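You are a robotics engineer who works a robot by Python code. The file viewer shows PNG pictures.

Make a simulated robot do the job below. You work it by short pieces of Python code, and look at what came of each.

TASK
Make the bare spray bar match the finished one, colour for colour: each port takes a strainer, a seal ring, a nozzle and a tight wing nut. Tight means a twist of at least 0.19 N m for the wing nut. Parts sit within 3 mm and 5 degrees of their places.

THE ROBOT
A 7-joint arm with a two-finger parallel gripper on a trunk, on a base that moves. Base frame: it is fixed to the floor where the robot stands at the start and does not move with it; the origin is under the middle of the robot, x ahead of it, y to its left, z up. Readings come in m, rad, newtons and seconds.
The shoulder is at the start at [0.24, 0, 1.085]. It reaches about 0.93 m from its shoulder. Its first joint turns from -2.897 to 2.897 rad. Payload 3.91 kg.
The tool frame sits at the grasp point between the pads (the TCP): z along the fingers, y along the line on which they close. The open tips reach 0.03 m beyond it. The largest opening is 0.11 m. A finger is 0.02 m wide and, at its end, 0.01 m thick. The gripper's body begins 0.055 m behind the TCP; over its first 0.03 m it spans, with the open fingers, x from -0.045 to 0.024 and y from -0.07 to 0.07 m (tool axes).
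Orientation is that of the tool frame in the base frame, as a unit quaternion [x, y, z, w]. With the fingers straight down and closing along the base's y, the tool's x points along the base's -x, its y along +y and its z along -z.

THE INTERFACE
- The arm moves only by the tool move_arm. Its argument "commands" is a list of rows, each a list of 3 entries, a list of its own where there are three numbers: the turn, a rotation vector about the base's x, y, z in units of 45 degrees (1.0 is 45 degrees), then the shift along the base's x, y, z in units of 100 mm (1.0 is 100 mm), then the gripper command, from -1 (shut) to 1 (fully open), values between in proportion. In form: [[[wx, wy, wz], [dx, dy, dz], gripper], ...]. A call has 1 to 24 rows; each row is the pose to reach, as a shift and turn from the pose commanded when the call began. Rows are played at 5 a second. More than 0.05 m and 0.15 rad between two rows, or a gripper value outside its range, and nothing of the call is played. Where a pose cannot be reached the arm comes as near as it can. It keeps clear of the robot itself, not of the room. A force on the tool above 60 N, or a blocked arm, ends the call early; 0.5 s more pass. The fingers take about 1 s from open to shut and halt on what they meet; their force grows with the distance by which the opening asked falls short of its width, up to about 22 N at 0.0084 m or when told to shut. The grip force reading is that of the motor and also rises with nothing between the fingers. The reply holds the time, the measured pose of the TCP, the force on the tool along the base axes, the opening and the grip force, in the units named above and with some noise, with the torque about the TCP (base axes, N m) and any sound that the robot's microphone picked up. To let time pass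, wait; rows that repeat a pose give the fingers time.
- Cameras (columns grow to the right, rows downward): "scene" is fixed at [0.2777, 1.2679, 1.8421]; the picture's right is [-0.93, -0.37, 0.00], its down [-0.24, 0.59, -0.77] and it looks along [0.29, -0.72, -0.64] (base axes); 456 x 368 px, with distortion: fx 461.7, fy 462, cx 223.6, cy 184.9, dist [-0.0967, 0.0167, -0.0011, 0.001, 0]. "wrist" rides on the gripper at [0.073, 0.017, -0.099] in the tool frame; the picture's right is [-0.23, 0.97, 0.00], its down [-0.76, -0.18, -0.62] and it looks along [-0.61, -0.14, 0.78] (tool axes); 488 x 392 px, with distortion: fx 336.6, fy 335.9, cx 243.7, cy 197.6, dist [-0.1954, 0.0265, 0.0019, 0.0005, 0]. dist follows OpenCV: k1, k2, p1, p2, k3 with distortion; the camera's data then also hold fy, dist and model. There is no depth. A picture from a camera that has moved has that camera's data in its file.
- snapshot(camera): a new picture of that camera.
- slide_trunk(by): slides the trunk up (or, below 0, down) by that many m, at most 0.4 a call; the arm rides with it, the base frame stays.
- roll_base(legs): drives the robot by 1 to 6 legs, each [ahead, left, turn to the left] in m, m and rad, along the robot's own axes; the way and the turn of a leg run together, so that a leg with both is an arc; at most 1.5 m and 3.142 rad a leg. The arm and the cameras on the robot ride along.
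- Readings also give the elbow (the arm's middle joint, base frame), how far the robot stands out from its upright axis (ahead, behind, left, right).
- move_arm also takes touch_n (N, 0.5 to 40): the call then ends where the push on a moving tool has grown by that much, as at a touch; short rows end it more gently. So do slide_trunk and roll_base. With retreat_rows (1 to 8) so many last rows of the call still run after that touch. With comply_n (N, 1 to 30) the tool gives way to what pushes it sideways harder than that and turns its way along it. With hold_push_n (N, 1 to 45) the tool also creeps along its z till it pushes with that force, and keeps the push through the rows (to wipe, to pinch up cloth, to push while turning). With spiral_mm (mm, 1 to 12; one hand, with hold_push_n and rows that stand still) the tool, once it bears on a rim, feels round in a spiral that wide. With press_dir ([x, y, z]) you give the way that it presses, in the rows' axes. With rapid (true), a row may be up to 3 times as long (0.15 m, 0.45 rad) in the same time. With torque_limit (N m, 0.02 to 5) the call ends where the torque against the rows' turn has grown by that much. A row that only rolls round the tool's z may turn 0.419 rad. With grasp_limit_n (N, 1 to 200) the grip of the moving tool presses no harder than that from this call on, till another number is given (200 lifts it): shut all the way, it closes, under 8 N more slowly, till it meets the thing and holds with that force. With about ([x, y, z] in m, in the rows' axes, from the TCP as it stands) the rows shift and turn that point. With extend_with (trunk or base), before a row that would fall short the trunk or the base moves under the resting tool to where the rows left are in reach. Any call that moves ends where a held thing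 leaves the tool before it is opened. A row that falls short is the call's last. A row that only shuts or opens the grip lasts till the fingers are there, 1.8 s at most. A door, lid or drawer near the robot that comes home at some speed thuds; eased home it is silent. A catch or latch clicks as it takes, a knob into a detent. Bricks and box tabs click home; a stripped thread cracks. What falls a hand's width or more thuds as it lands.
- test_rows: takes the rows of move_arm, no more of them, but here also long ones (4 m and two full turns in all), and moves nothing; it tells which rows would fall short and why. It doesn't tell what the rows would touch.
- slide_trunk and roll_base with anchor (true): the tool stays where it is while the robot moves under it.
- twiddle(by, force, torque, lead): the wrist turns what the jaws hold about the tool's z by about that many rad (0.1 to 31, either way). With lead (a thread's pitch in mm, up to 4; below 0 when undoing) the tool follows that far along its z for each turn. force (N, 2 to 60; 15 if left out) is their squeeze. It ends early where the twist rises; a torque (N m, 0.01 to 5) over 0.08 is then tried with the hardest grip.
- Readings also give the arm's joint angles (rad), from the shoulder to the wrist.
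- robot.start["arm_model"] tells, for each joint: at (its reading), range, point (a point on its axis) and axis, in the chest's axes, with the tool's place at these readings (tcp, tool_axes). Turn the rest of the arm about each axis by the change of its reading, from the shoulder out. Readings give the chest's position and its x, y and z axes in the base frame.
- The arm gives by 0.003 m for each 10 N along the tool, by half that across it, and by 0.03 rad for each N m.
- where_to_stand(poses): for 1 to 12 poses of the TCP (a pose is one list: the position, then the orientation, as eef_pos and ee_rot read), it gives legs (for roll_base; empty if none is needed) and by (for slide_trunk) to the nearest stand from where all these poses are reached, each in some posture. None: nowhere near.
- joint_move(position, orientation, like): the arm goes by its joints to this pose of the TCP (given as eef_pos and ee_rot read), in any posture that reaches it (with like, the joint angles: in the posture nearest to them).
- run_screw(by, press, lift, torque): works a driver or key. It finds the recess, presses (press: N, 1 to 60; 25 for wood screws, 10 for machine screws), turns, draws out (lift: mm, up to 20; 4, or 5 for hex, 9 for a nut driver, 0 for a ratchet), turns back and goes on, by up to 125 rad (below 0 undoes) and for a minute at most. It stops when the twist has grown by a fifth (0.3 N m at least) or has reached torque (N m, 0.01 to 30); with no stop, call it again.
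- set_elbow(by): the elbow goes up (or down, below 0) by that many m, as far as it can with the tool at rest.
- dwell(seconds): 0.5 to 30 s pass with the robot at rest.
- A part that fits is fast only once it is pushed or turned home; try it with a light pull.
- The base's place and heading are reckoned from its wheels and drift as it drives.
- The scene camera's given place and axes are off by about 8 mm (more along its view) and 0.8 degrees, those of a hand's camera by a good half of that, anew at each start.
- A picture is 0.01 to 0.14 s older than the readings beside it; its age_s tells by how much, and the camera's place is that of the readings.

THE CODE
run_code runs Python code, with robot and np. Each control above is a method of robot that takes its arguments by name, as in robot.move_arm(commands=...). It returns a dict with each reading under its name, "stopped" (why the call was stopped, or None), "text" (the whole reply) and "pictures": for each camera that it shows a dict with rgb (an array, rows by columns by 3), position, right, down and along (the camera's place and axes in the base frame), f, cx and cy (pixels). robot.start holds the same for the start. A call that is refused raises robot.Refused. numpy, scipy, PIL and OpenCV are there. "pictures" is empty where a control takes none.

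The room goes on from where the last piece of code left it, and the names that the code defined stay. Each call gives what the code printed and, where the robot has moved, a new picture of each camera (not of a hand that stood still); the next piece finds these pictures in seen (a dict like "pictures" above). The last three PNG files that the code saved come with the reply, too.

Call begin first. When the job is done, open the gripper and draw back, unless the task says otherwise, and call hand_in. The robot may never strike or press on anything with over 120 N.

Request:
begin()

```text
The code runs in /workdir/runs/start0.
time_s: 0.0
eef_pos: [0.3537, 0.4274, 1.2173]
ee_rot: [-0.001, 1.0, 0.0, 0.001]
contact_force: [-1.0, -0.4, 0.4]
torque: [0.04, -0.02, 0.0]
width: 0.1099
finger_force: 0.0
joint angles: [-0.346, 2.122, -1.168, 1.581, -0.979, 1.906, -0.997]
elbow: [0.5108, 0.1308, 1.2876]
trunk travel left (down, up): [-0.6, 0.082]
robot x, y, heading: [-0.0014, -0.0018, -0.001]
stands out: [0.586, 0.34, 0.498, 0.34]
chest position: [0.1401, -0.0008, 1.085]
chest axes: [[1.0, 0.0, 0.0], [0.0, 1.0, 0.0], [0.0, 0.0, 1.0]]
at 0 s; pictures: scene, wrist
```

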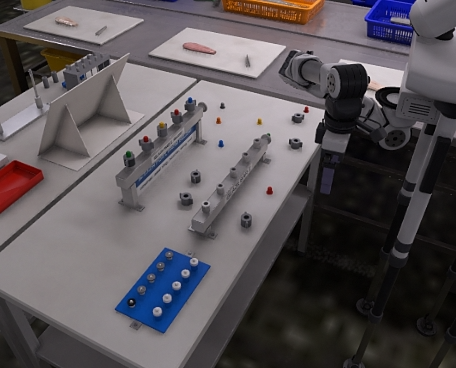

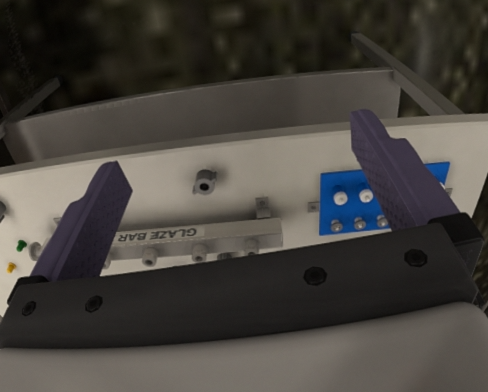

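```python
import numpy as np, cv2, json
from PIL import Image
s=robot.start
for k,v in s.items():
    if k!='pictures': print(k,v)
for c,p in s['pictures'].items():
    print(c,{k:(v if k!='rgb' else v.shape) for k,v in p.items()})
im=s['pictures']['scene']['rgb']
Image.fromarray(im).crop((90,70,340,350)).resize((1250,1400),Image.LANCZOS).save('a.png')
im=s['pictures']['wrist']['rgb']
Image.fromarray(im).resize((1464,1176),Image.LANCZOS).save('b.png')
```

```text
stopped None
text time_s: 0.0
eef_pos: [0.3537, 0.4274, 1.2173]
ee_rot: [-0.001, 1.0, 0.0, 0.001]
contact_force: [-1.0, -0.4, 0.4]
torque: [0.04, -0.02, 0.0]
width: 0.1099
finger_force: 0.0
joint angles: [-0.346, 2.122, -1.168, 1.581, -0.979, 1.906, -0.997]
elbow: [0.5108, 0.1308, 1.2876]
trunk travel left (down, up): [-0.6, 0.082]
robot x, y, heading: [-0.0014, -0.0018, -0.001]
stands out: [0.586, 0.34, 0.498, 0.34]
chest position: [0.1401, -0.0008, 1.085]
chest axes: [[1.0, 0.0, 0.0], [0.0, 1.0, 0.0], [0.0, 0.0, 1.0]]
time_s 0.0
eef_pos [0.3537, 0.4274, 1.2173]
ee_rot [-0.001, 1.0, 0.0, 0.001]
contact_force [-1.0, -0.4, 0.4]
torque [0.04, -0.02, 0.0]
width 0.1099
finger_force 0.0
joint angles [-0.346, 2.122, -1.168, 1.581, -0.979, 1.906, -0.997]
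elbow [0.5108, 0.1308, 1.2876]
trunk travel left (down, up) [-0.6, 0.082]
robot x, y, heading [-0.0014, -0.0018, -0.001]
stands out [0.586, 0.34, 0.498, 0.34]
chest position [0.1401, -0.0008, 1.085]
chest axes [[1.0, 0.0, 0.0], [0.0, 1.0, 0.0], [0.0, 0.0, 1.0]]
arm_model {'at': [-0.34627, 2.12197, -1.16763, 1.58057, -0.97861, 1.9059, -0.99641], 'range': [[-2.86234, 2.86234], [-1.15192, 2.16421], [-2.56563, 2.56563], [0.03491, 2.56563], [-2.86234, 2.86234], [-2.00713, 2.00713], [-3.00197, 3.00197]], 'point': [[0.1, 0.0, 0.1], [0.1, 0.0, 0.0], [0.1865, 0.0312, 0.0566], [0.3707, 0.1322, 0.2003], [0.3396, 0.2339, 0.2568], [0.214, 0.428, 0.3374], [0.2139, 0.428, 0.2674]], 'axis': [[0.0, 0.0, -1.0], [0.3394, -0.9406, 0.0], [0.8014, 0.2892, 0.5237], [-0.3199, -0.5326, 0.7836], [-0.5133, 0.7926, 0.3292], [-0.8393, -0.5436, 0.0003], [-0.0004, 0.0001, -1.0]], 'slides': [False, False, False, False, False, False, False], 'tcp': [0.2139, 0.428, 0.1324], 'tool_axes': [[-1.0, -0.0003, 0.0004], [-0.0003, 1.0, 0.0001], [-0.0004, 0.0001, -1.0]]}
scene {'position': array([0.2777, 1.2679, 1.8421]), 'right': array([-0.9284, -0.3715,  0.    ]), 'down': array([-0.2367,  0.5916, -0.7707]), 'along': array([ 0.2863, -0.7156, -0.6372]), 'f': 461.7, 'cx': 223.6, 'cy': 184.9, 'fy': 462.0, 'dist': array([-0.0967,  0.0167, -0.0011,  0.001 ,  0.    ]), 'model': 'radial', 'age_s': 0.099, 'rgb': (368, 456, 3)}
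wrist {'position': array([0.2815, 0.4445, 1.3164]), 'right': array([ 2.265e-01,  9.740e-01, -5.000e-04]), 'down': array([ 0.7613, -0.1767,  0.6238]), 'along': array([ 0.6076, -0.1416, -0.7816]), 'f': 336.6, 'cx': 243.7, 'cy': 197.6, 'fy': 335.9, 'dist': array([-0.1954,  0.0265,  0.0019,  0.0005,  0.    ]), 'model': 'radial', 'age_s': 0.085, 'rgb': (392, 488, 3)}
at 0 s; pictures: a.png, b.png
```

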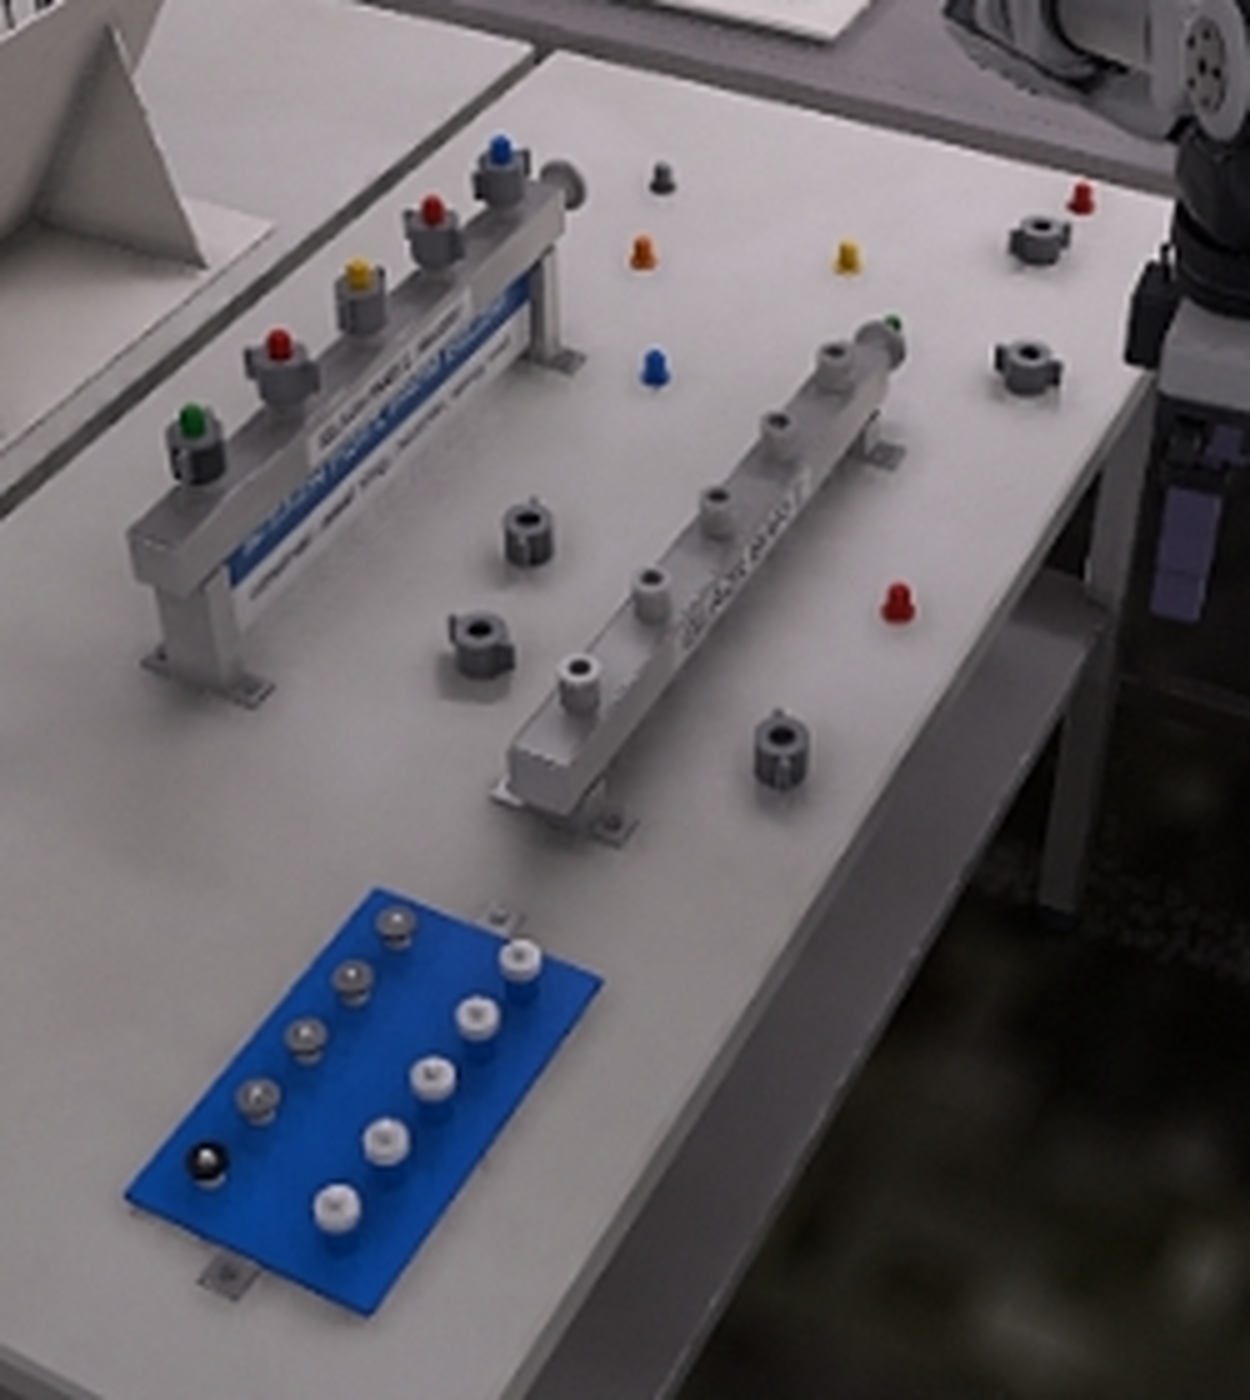

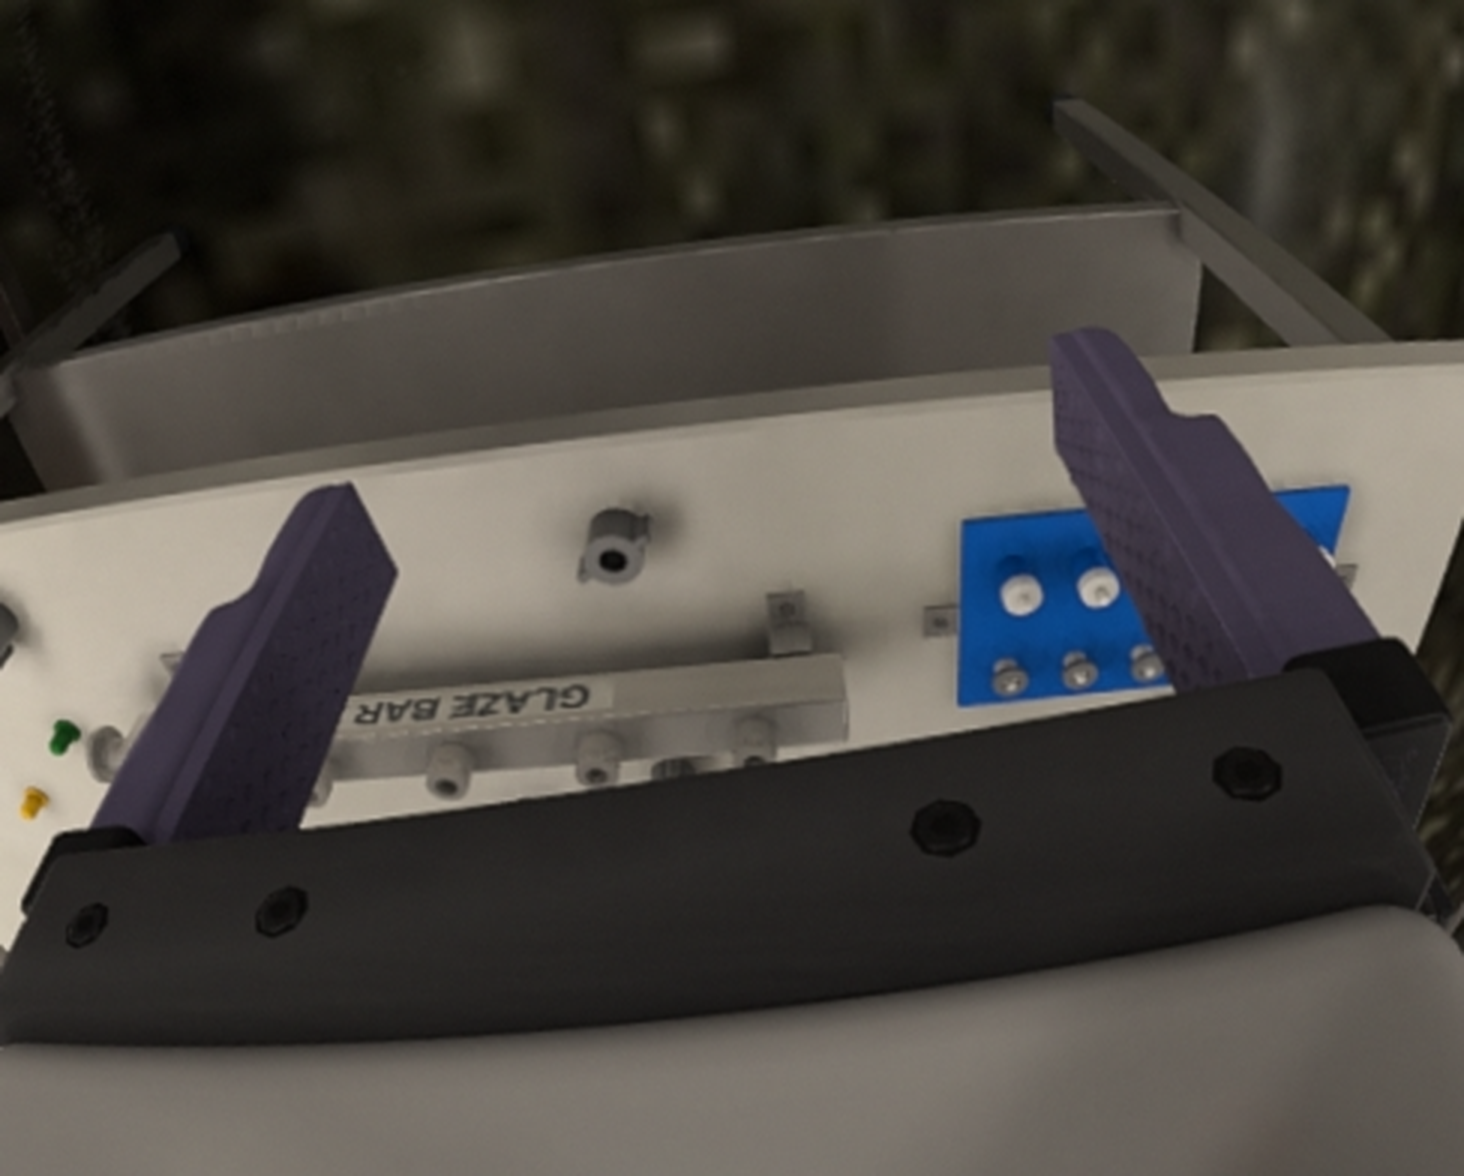

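```python
from scipy.spatial.transform import Rotation as Rot
np.set_printoptions(precision=4,suppress=True,linewidth=160)
def Kd(p):
    return np.array([[p['f'],0,p['cx']],[0,p['fy'],p['cy']],[0,0,1.]]),np.array(p['dist'],float)
def Rc(p): return np.array([p['right'],p['down'],p['along']],float).T
def ray(p,uv):
    K,d=Kd(p)
    x=cv2.undistortPointsIter(np.array([[uv]],float),K,d,None,None,(3,100,1e-10))[0,0]
    v=Rc(p)@np.array([x[0],x[1],1]); return np.array(p['position'],float),v/np.linalg.norm(v)
def proj(p,X):
    K,d=Kd(p); X=np.atleast_2d(np.array(X,float))
    Y=(X-p['position'])@Rc(p)
    return cv2.projectPoints(Y,np.zeros(3),np.zeros(3),K,d)[0][:,0]
def onz(p,uv,z):
    o,v=ray(p,uv); return o+v*(z-o[2])/v[2]
def tri(obs):
    A=np.zeros((3,3));b=np.zeros(3);rs=[ray(p,uv) for p,uv in obs]
    for o,v in rs:
        M=np.eye(3)-np.outer(v,v);A+=M;b+=M@o
    X=np.linalg.solve(A,b)
    return X,[float(np.linalg.norm(np.cross(X-o,v))) for o,v in rs]
S0=s['pictures']['scene'];W0=s['pictures']['wrist']
sc=lambda x,y:(90+(x+.5)/5-.5,70+(y+.5)/5-.5)
wc=lambda x,y:((x+.5)/3-.5,(y+.5)/3-.5)
for n,a,b in [('nut',(782,737),(612,557)),('ring1',(520,958),(1021,595)),('str1',(396,922),(1010,680)),('traycorner',(602,983),(963,520)),('traycorner2',(377,888),(958,706)),('foot',(613,823),(787,608)),('port2',(651,579),(597,772)),('port3',(717,497),(449,785)),('yellow',(847,255),(33,803))]:
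    print(n,tri([(S0,sc(*a)),(W0,wc(*b))]))
```

```text
nut (array([0.5878, 0.305 , 0.8775]), [0.004207086320354506, 0.004207086320354822])
ring1 (array([0.6625, 0.523 , 0.8789]), [0.002680177624839337, 0.0026801776248394924])
str1 (array([0.7433, 0.5151, 0.865 ]), [0.0034826275933292077, 0.003482627593329146])
traycorner (array([0.625 , 0.4986, 0.8486]), [0.002178807436176484, 0.0021788074361763993])
traycorner2 (array([0.7743, 0.4824, 0.8487]), [0.002562211240156851, 0.0025622112401569707])
foot (array([0.664 , 0.3881, 0.8536]), [0.004062154219024491, 0.004062154219024432])
port2 (array([0.6879, 0.2695, 0.941 ]), [0.005520943802432773, 0.005520943802432584])
port3 (array([0.679 , 0.1811, 0.9428]), [0.005782572545594101, 0.005782572545594174])
yellow (array([ 0.7422, -0.2782,  0.8421]), [0.007698219931377162, 0.007698219931377092])
at 0 s; pictures: none, as the robot has not moved
```

```python
for n,a,z in [('nutA',(782,737),.875),('nutB',(481,630),.875),('nutC',(528,520),.875),('nutD',(1028,353),.875),('nutE',(1041,227),.875),
 ('red1',(899,603),.858),('red2',(1082,198),.858),('blue',(655,368),.858),('orange',(643,253),.858),('grey',(662,180),.858),('yellow',(847,258),.858),('green',(893,325),.865),
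 ('p1',(580,668),.94),('p2',(651,579),.94),('p3',(717,497),.94),('p4',(778,422),.94),('p5',(835,352),.94),
 ('s1',(396,922),.875),('s5',(206,1160),.875),('r1',(520,958),.875),('r5',(337,1207),.875),
 ('ffoot1',(250,690),.85),('ffoot1b',(160,660),.85),('ffoot2',(567,360),.85),('tablecorner',(562,50),.85),('edge',(1150,370),.85),('edge',(500,1395),.85)]:
    print(n,onz(S0,sc(*a),z))
print(onz(S0,(128,54),1.05),onz(S0,(84,168),.85),onz(S0,(145,118),.85))
Image.fromarray(S0['rgb']).resize((1368,1104),Image.LANCZOS).save('a.png')
print(robot.where_to_stand(poses=[[.74,-.35,.87,0,1,0,0],[.75,.72,.87,0,1,0,0],[.87,-.3,.87,0,1,0,0]]))
```

```text
nutA [0.5924 0.2984 0.875 ]
nutB [0.8046 0.2766 0.875 ]
nutC [0.8239 0.1618 0.875 ]
nutD [ 0.5613 -0.1605  0.875 ]
nutE [ 0.5984 -0.341   0.875 ]
red1 [0.5693 0.1321 0.858 ]
red2 [ 0.5839 -0.4282  0.858 ]
blue [ 0.8216 -0.0612  0.858 ]
orange [ 0.8922 -0.2093  0.858 ]
grey [ 0.9218 -0.3236  0.858 ]
yellow [ 0.737  -0.2633  0.858 ]
green [ 0.6704 -0.1735  0.865 ]
p1 [0.7007 0.3524 0.94  ]
p2 [0.6929 0.2614 0.94  ]
p3 [0.6847 0.1696 0.94  ]
p4 [0.6762 0.0779 0.94  ]
p5 [ 0.6674 -0.0153  0.94  ]
s1 [0.7419 0.5198 0.875 ]
s5 [0.7584 0.7011 0.875 ]
r1 [0.6666 0.5178 0.875 ]
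r5 [0.6833 0.7009 0.875 ]
ffoot1 [0.9304 0.3591 0.85  ]
ffoot1b [0.9994 0.3559 0.85  ]
ffoot2 [ 0.8923 -0.0572  0.85  ]
tablecorner [ 1.105 -0.527  0.85 ]
edge [ 0.4763 -0.2101  0.85  ]
edge [0.5714 0.7522 0.85  ]
[ 1.3217 -0.2678  1.05  ] [1.2204 0.2512 0.85  ] [ 1.1838 -0.1266  0.85  ]
{'stopped': None, 'text': 'legs: [[0.15, 0.15, 0.0]]\nby: 0.0', 'legs': [[0.15, 0.15, 0.0]], 'by': 0.0, 'pictures': {}}
at 0 s; pictures: scene, wrist, a.png
```

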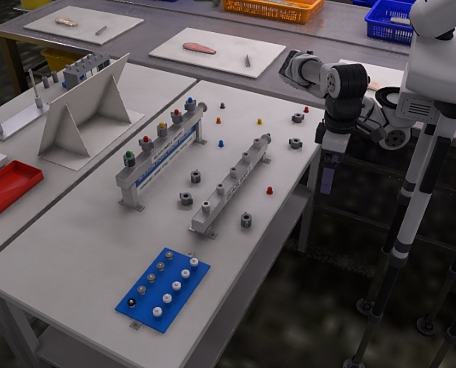

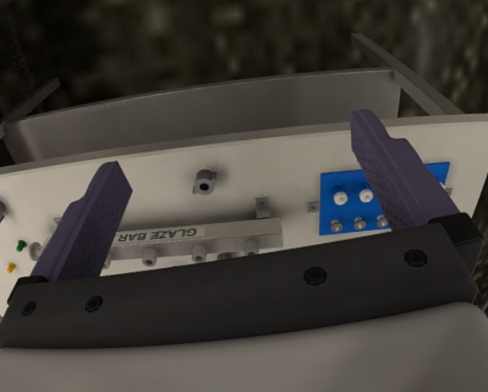

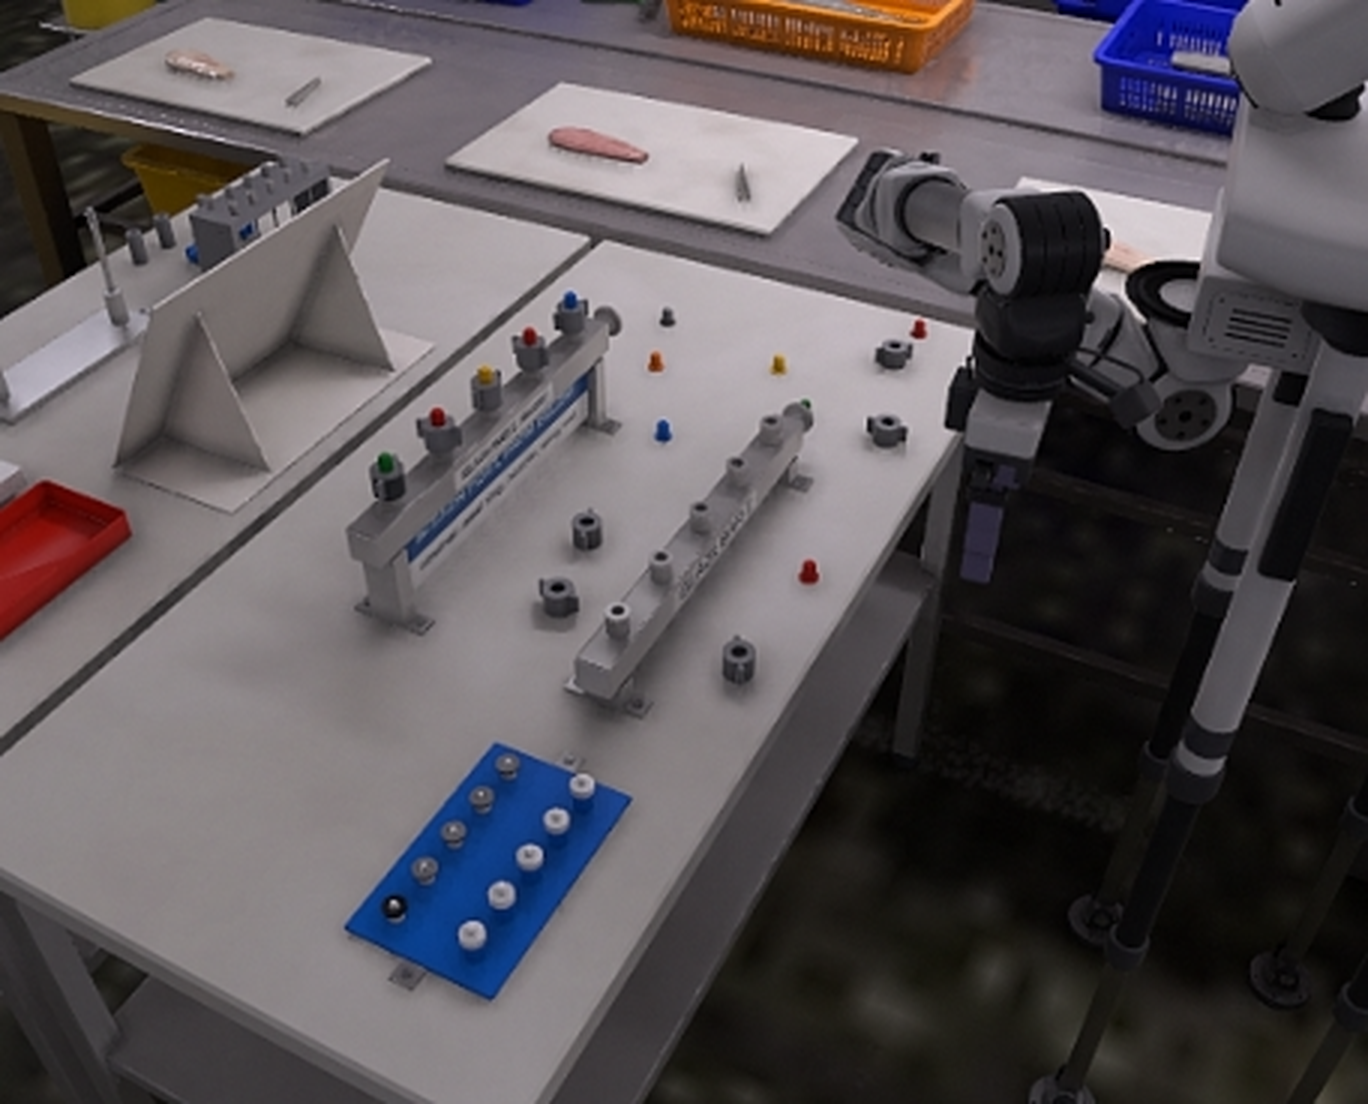

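```python
for uv in [(1060,1090),(1100,920),(1280,975),(905,755)]:
    print(onz(S0,(uv[0]/3,uv[1]/3),0.0))
print(proj(S0,[[0,0,0],[0,0,.3],[0,0,.6],[0.14,0,1.085],[.34,0,0],[.34,0,.2]])*3)
for uv in [(5,520),(400,445),(800,400),(1200,372),(1450,360)]:
    print(onz(W0,wc(*uv),.85))
```

```text
[0.1331 0.1171 0.    ]
[ 0.1263 -0.2034  0.    ]
[-0.157  -0.1987  0.    ]
[ 0.5094 -0.4355  0.    ]
[[1163.0422 1050.8774]
 [1216.4663  931.7867]
 [1281.5196  783.072 ]
 [1274.2287  419.3413]
 [ 940.0687  981.243 ]
 [ 958.2123  902.8875]]
[ 0.4812 -0.073   0.85  ]
[0.5025 0.2081 0.85  ]
[0.527  0.4232 0.85  ]
[0.5534 0.6343 0.85  ]
[0.5705 0.7891 0.85  ]
at 0 s; pictures: none, as the robot has not moved
```

```python
last=None
def show(r):
    print({k:r.get(k) for k in ['stopped','time_s','eef_pos','ee_rot','contact_force','torque','width','finger_force','joint angles']})
r=robot.roll_base(legs=[[0.10,0.16,0]]); print(r['text']); last=r
```

```text
time_s: 2.0
eef_pos: [0.4543, 0.5843, 1.2169]
ee_rot: [0.002, 1.0, 0.0, 0.001]
contact_force: [-0.5, -0.7, 0.3]
torque: [0.04, 0.0, -0.02]
width: 0.1099
finger_force: 0.0
joint angles: [-0.346, 2.122, -1.168, 1.581, -0.979, 1.906, -0.997]
elbow: [0.6078, 0.2893, 1.2854]
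trunk travel left (down, up): [-0.6, 0.082]
robot x, y, heading: [0.0972, 0.1588, -0.006]
stands out: [0.586, 0.34, 0.497, 0.34]
chest position: [0.2382, 0.1579, 1.0842]
chest axes: [[1.0, -0.0032, 0.0005], [0.0032, 1.0, 0.0006], [-0.0005, -0.0006, 1.0]]
at 2 s; pictures: scene, wrist
```

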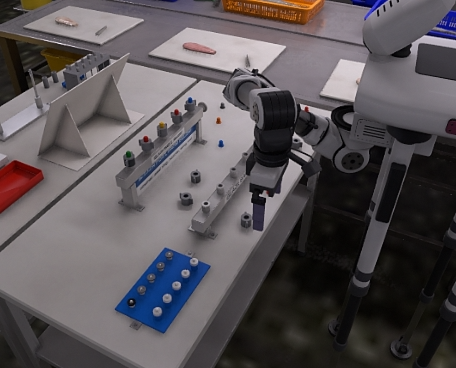

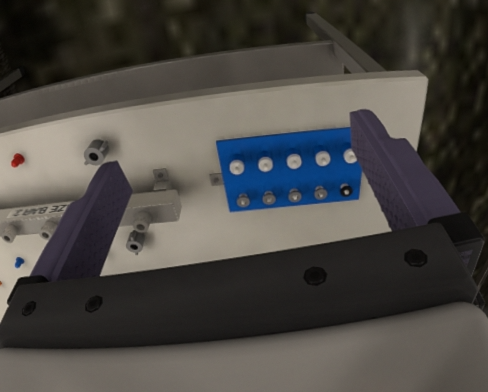

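```python
RD=Rot.from_quat([0,1,0,0])
def Rd(yaw=0,pitch=0): # yaw about base z (deg); pitch about yawed y (deg)
    return Rot.from_euler('z',yaw,degrees=True)*Rot.from_euler('y',pitch,degrees=True)*RD
G=1.0
LOG=[]
def upd(r):
    global last
    last=r; LOG.append({k:v for k,v in r.items() if k!='pictures'}); return r
def P(): return np.array(last['eef_pos'])
def Q(): return Rot.from_quat(last['ee_rot'])
def gw(w): return float(np.clip(w/0.055-1,-1,1))
def brief(r=None):
    r=r or last
    e=(Rot.from_quat(r['ee_rot'])*RD.inv()).as_euler('ZYX',degrees=True)
    print('t',r['time_s'],'p',r['eef_pos'],'ypr',np.round(e,1),'F',r['contact_force'],'T',r['torque'],'w',r['width'],r['finger_force'],'stop',r['stopped'],'q',r['joint angles'])
    ks=set(['time_s','eef_pos','ee_rot','contact_force','torque','width','finger_force','joint angles','elbow','trunk travel left (down, up)','robot x, y, heading','stands out','chest position','chest axes'])
    ex=[l for l in r['text'].split('\n') if l.split(':')[0] not in ks]
    if ex: print('   ',' | '.join(ex))
def mkrows(dp,rv,g,step=.04,rstep=.13,hold=0,nmin=1):
    n=max(nmin,int(np.ceil(np.linalg.norm(dp)/step)),int(np.ceil(np.linalg.norm(rv)/rstep)))
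    rows=[[list(map(float,rv*i/n/(np.pi/4))),list(map(float,dp*i/n/.1)),float(g)] for i in range(1,n+1)]
    return rows+[rows[-1]]*hold
def rel(dp=(0,0,0),rv=(0,0,0),g=None,step=.04,rstep=.13,hold=0,nmin=1,**kw):
    global G
    if g is not None: G=g
    dp=np.array(dp,float);rv=np.array(rv,float)
    rows=mkrows(dp,rv,G,step,rstep,hold,nmin)
    if len(rows)>24:
        r=rel(dp/2,rv/2,G,step,rstep,0,1,**kw)
        if r['stopped']: return r
        return rel(dp/2,rv/2,G,step,rstep,hold,1,**kw)
    return upd(robot.move_arm(commands=rows,**kw))
def go(p=None,R=None,g=None,fix=0,**kw):
    p=P() if p is None else np.array(p,float)
    rv=np.zeros(3) if R is None else (R*Q().inv()).as_rotvec()
    r=rel(p-P(),rv,g,**kw)
    for i in range(fix):
        if r['stopped']: break
        rv=np.zeros(3) if R is None else (R*Q().inv()).as_rotvec()
        if np.linalg.norm(p-P())<.0003 and np.linalg.norm(rv)<.004: break
        r=rel(p-P(),rv)
    if r['stopped'] or np.linalg.norm(p-P())>.003: print('!! go:',r['stopped'],p-P())
    return r
def test(p,R):
    rows=mkrows(np.array(p)-P(),(R*Q().inv()).as_rotvec(),G,.2,.5)
    print(robot.test_rows(commands=rows)['text'])
PICS={}
def snap(name=None,cam='wrist'):
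    r=robot.snapshot(camera=cam); p=r['pictures'][cam]
    p['tcp']=np.array(r.get('eef_pos',last['eef_pos']));p['q']=np.array(r.get('ee_rot',last['ee_rot']));p['w']=r.get('width',last['width'])
    if name: PICS[name]=p
    return p
def save(p,fn='a.png',box=None,k=3,gain=1.0):
    im=p['rgb'] if isinstance(p,dict) else p
    im=Image.fromarray(np.clip(im*float(gain),0,255).astype(np.uint8))
    if box: im=im.crop(box)
    im.resize((int(im.width*k),int(im.height*k)),Image.BICUBIC).save(fn)
test([.68,.60,1.0],Rd(0))
go([.66,.60,1.05],Rd(0));brief()
p=snap('tray1');save(p)
print(robot.snapshot(camera='wrist').keys())
```

```text
every row is in reach
t 3.9 p [0.6609, 0.6013, 1.051] ypr [-0.1 -0.1  0. ] F [0.2, 0.4, -1.1] T [-0.01, 0.0, -0.01] w 0.1099 0.1 stop None q [-0.162, 1.824, -1.395, 1.508, -1.325, 1.756, -1.426]
    joints allow a turn about the tool's z of: [4.538, -1.571]
dict_keys(['stopped', 'text', 'taken', 'pictures'])
at 4 s; pictures: scene, wrist, a.png
```

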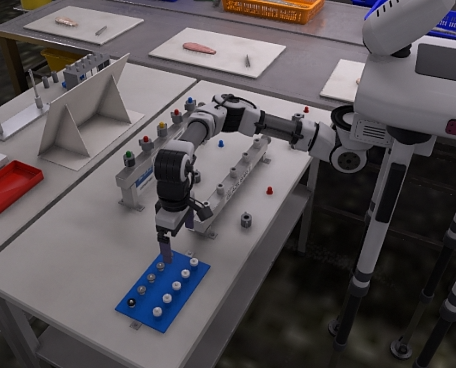

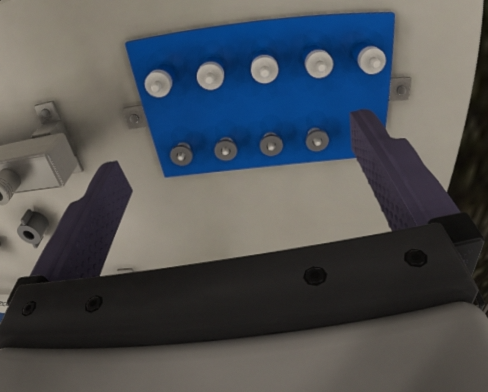

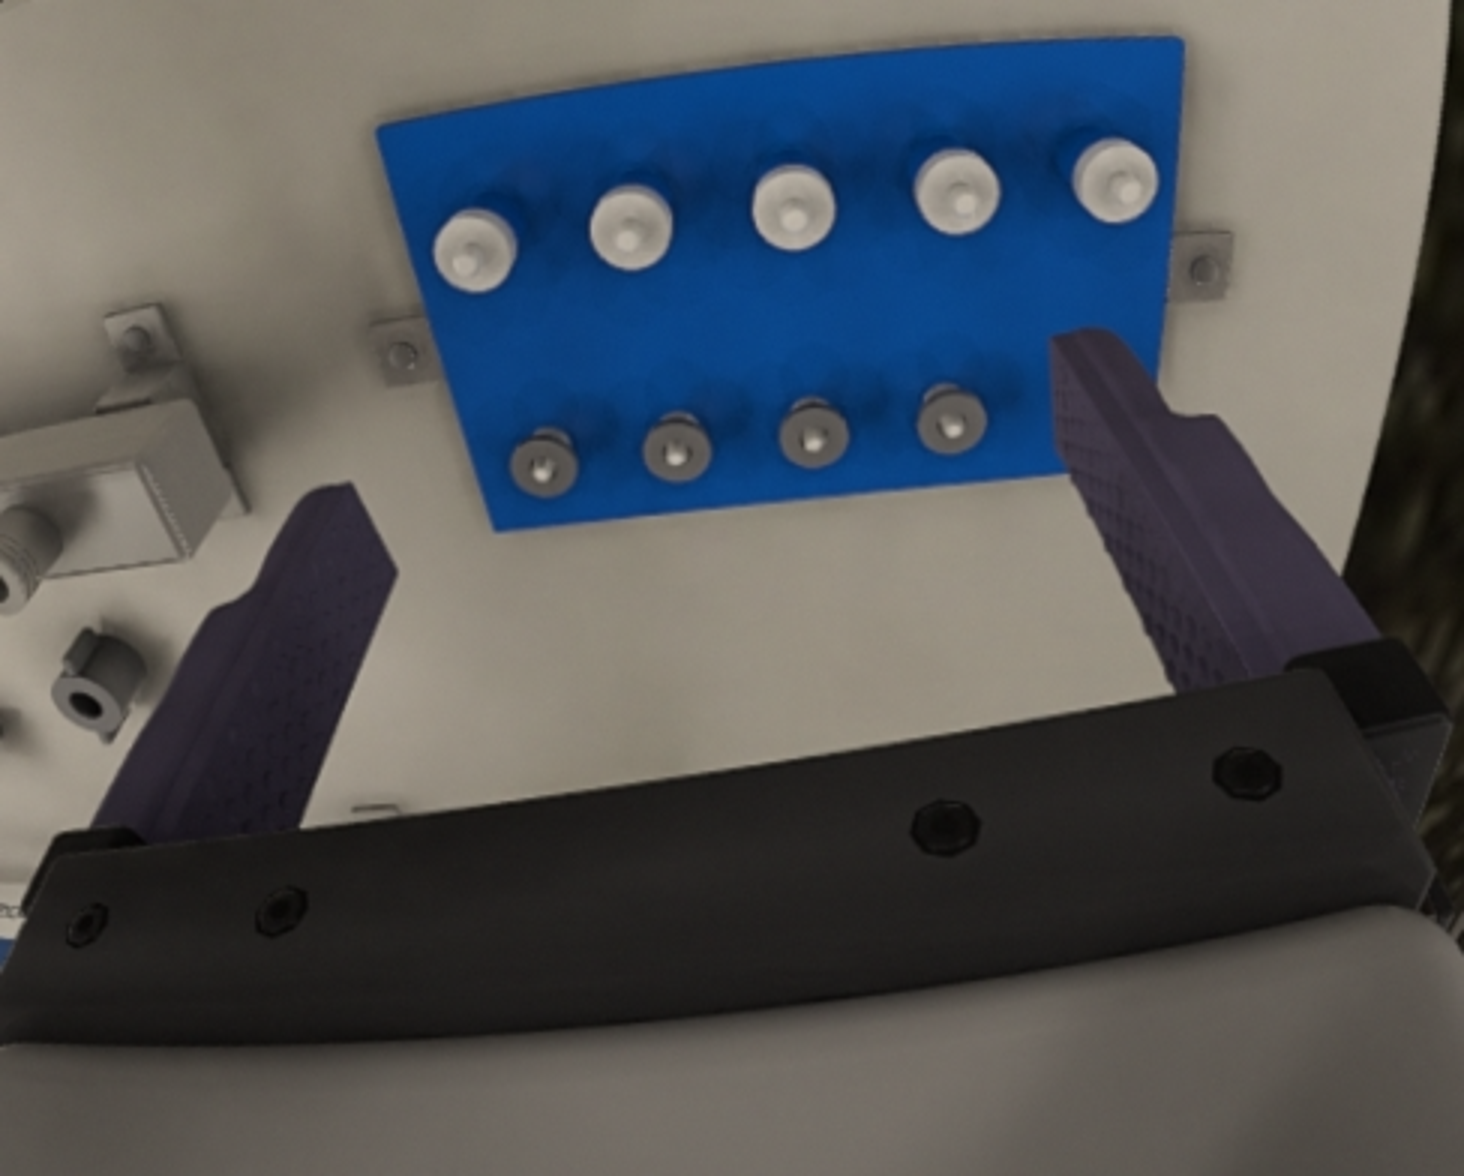

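```python
go([.70,.61,0.96],Rd(0));brief()
p=snap('tray2');save(p,'a.png')
go([.64,.61,0.96],Rd(0,-30));brief()
p=snap('tray3');save(p,'b.png')
```

```text
t 5.0 p [0.6989, 0.6091, 0.9595] ypr [ 0.3  0.2 -0.2] F [0.3, 0.1, -0.2] T [-0.04, 0.0, 0.01] w 0.1099 0.0 stop None q [-0.166, 1.703, -1.513, 1.457, -1.443, 1.644, -1.52]
    joints allow a turn about the tool's z of: [4.712, -1.396]
t 6.5 p [0.6402, 0.6094, 0.96] ypr [ -0.2 -30.3   0.6] F [-0.7, -0.1, 0.4] T [0.02, 0.01, 0.0] w 0.1099 0.1 stop None q [-0.248, 1.869, -1.67, 1.826, -1.777, 1.642, -1.086]
    joints allow a turn about the tool's z of: [4.189, -1.92]
at 6 s; pictures: scene, wrist, a.png, b.png
```

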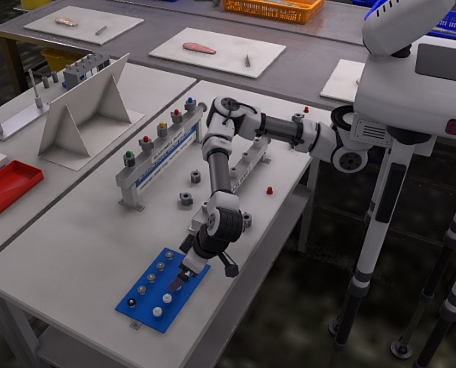

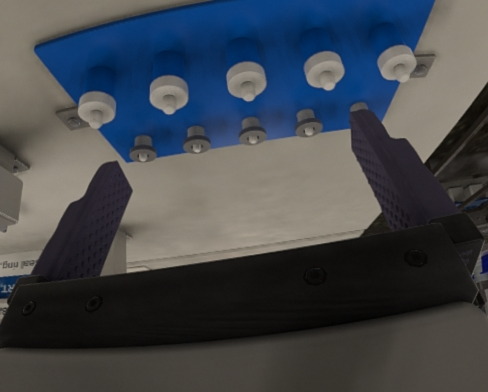

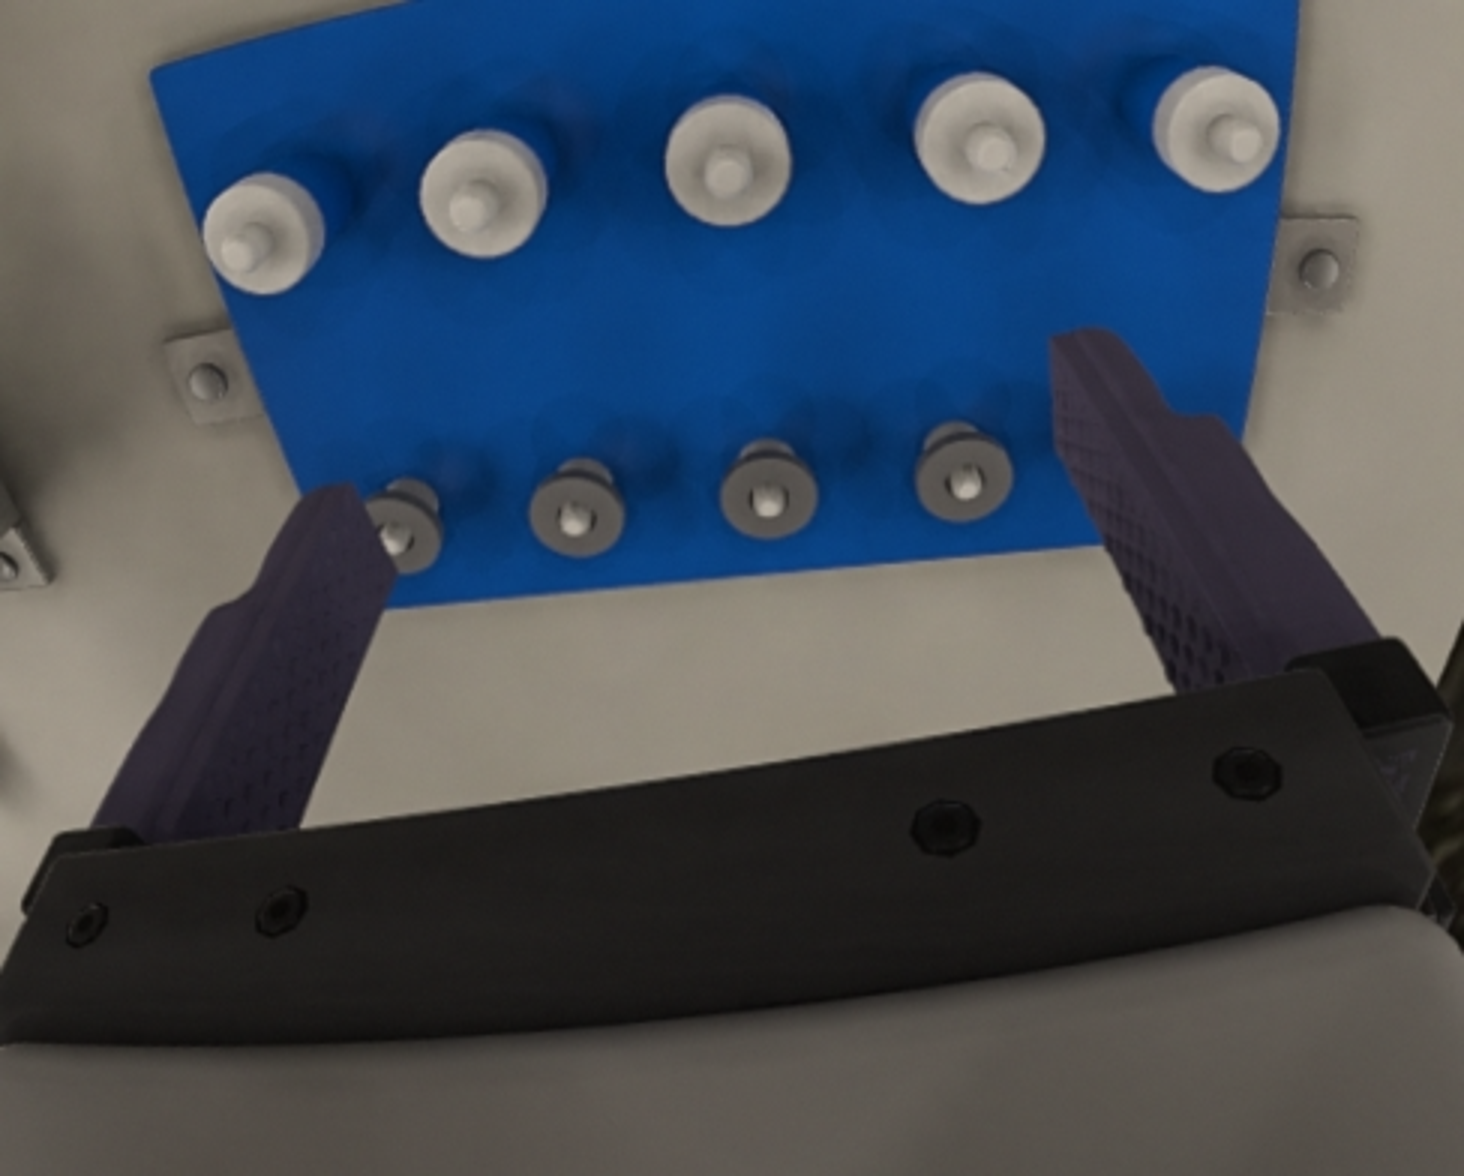

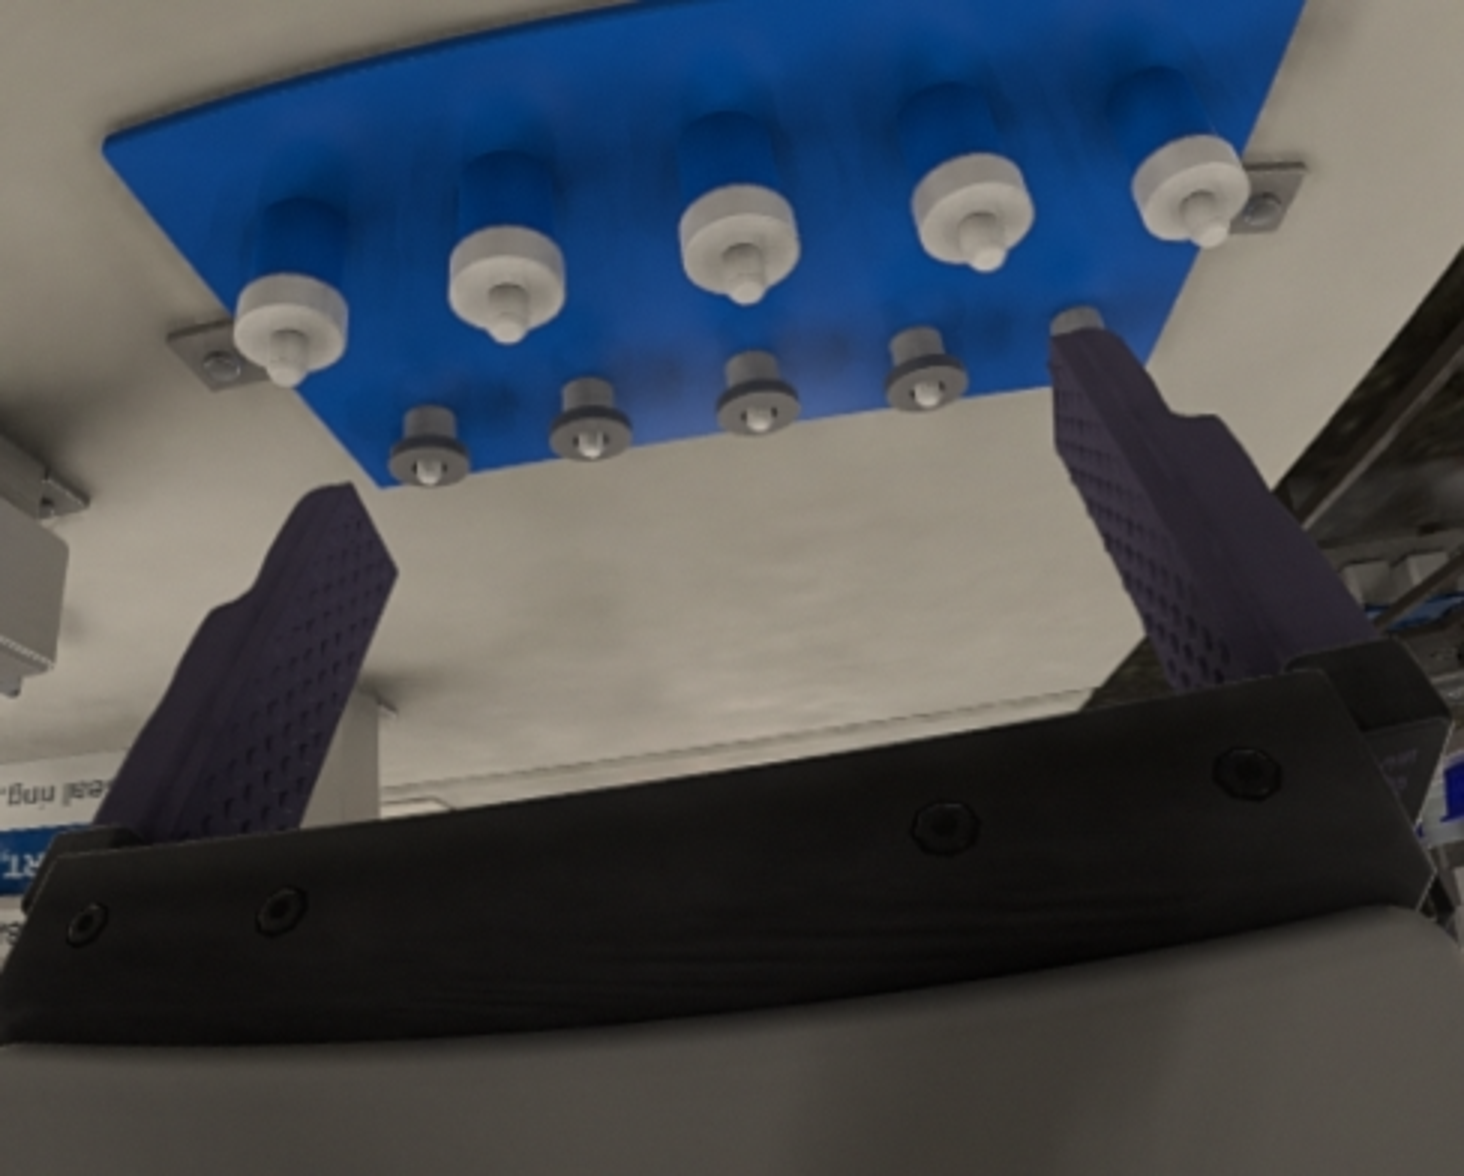

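```python
go([.69,.67,0.95],Rd(0,-15));brief()
p=snap('tray4');save(p,'a.png')
go([.64,.55,1.12],Rd(0,-20))
go([.66,.17,1.12],Rd(0,-35));brief()
p=snap('sign1');save(p['rgb'][::-1,::-1],'b.png')
```

```text
t 7.6 p [0.6891, 0.672, 0.9495] ypr [  0.  -14.4  -0.4] F [0.3, -0.8, -0.3] T [-0.04, -0.02, 0.01] w 0.1099 0.0 stop None q [-0.351, 1.761, -1.632, 1.388, -1.621, 1.593, -1.414]
    joints allow a turn about the tool's z of: [4.363, -1.571]
!! go: None [-0.0001  0.0028 -0.0014]
t 11.8 p [0.6596, 0.1697, 1.1196] ypr [ -0.  -34.9   0.1] F [0.1, 0.7, 0.6] T [0.0, 0.0, -0.03] w 0.1099 0.0 stop None q [1.276, 1.787, -0.808, 2.517, -1.412, 1.667, -1.824]
    joints allow a turn about the tool's z of: [2.793, -1.222]
at 12 s; pictures: scene, wrist, a.png, b.png
```

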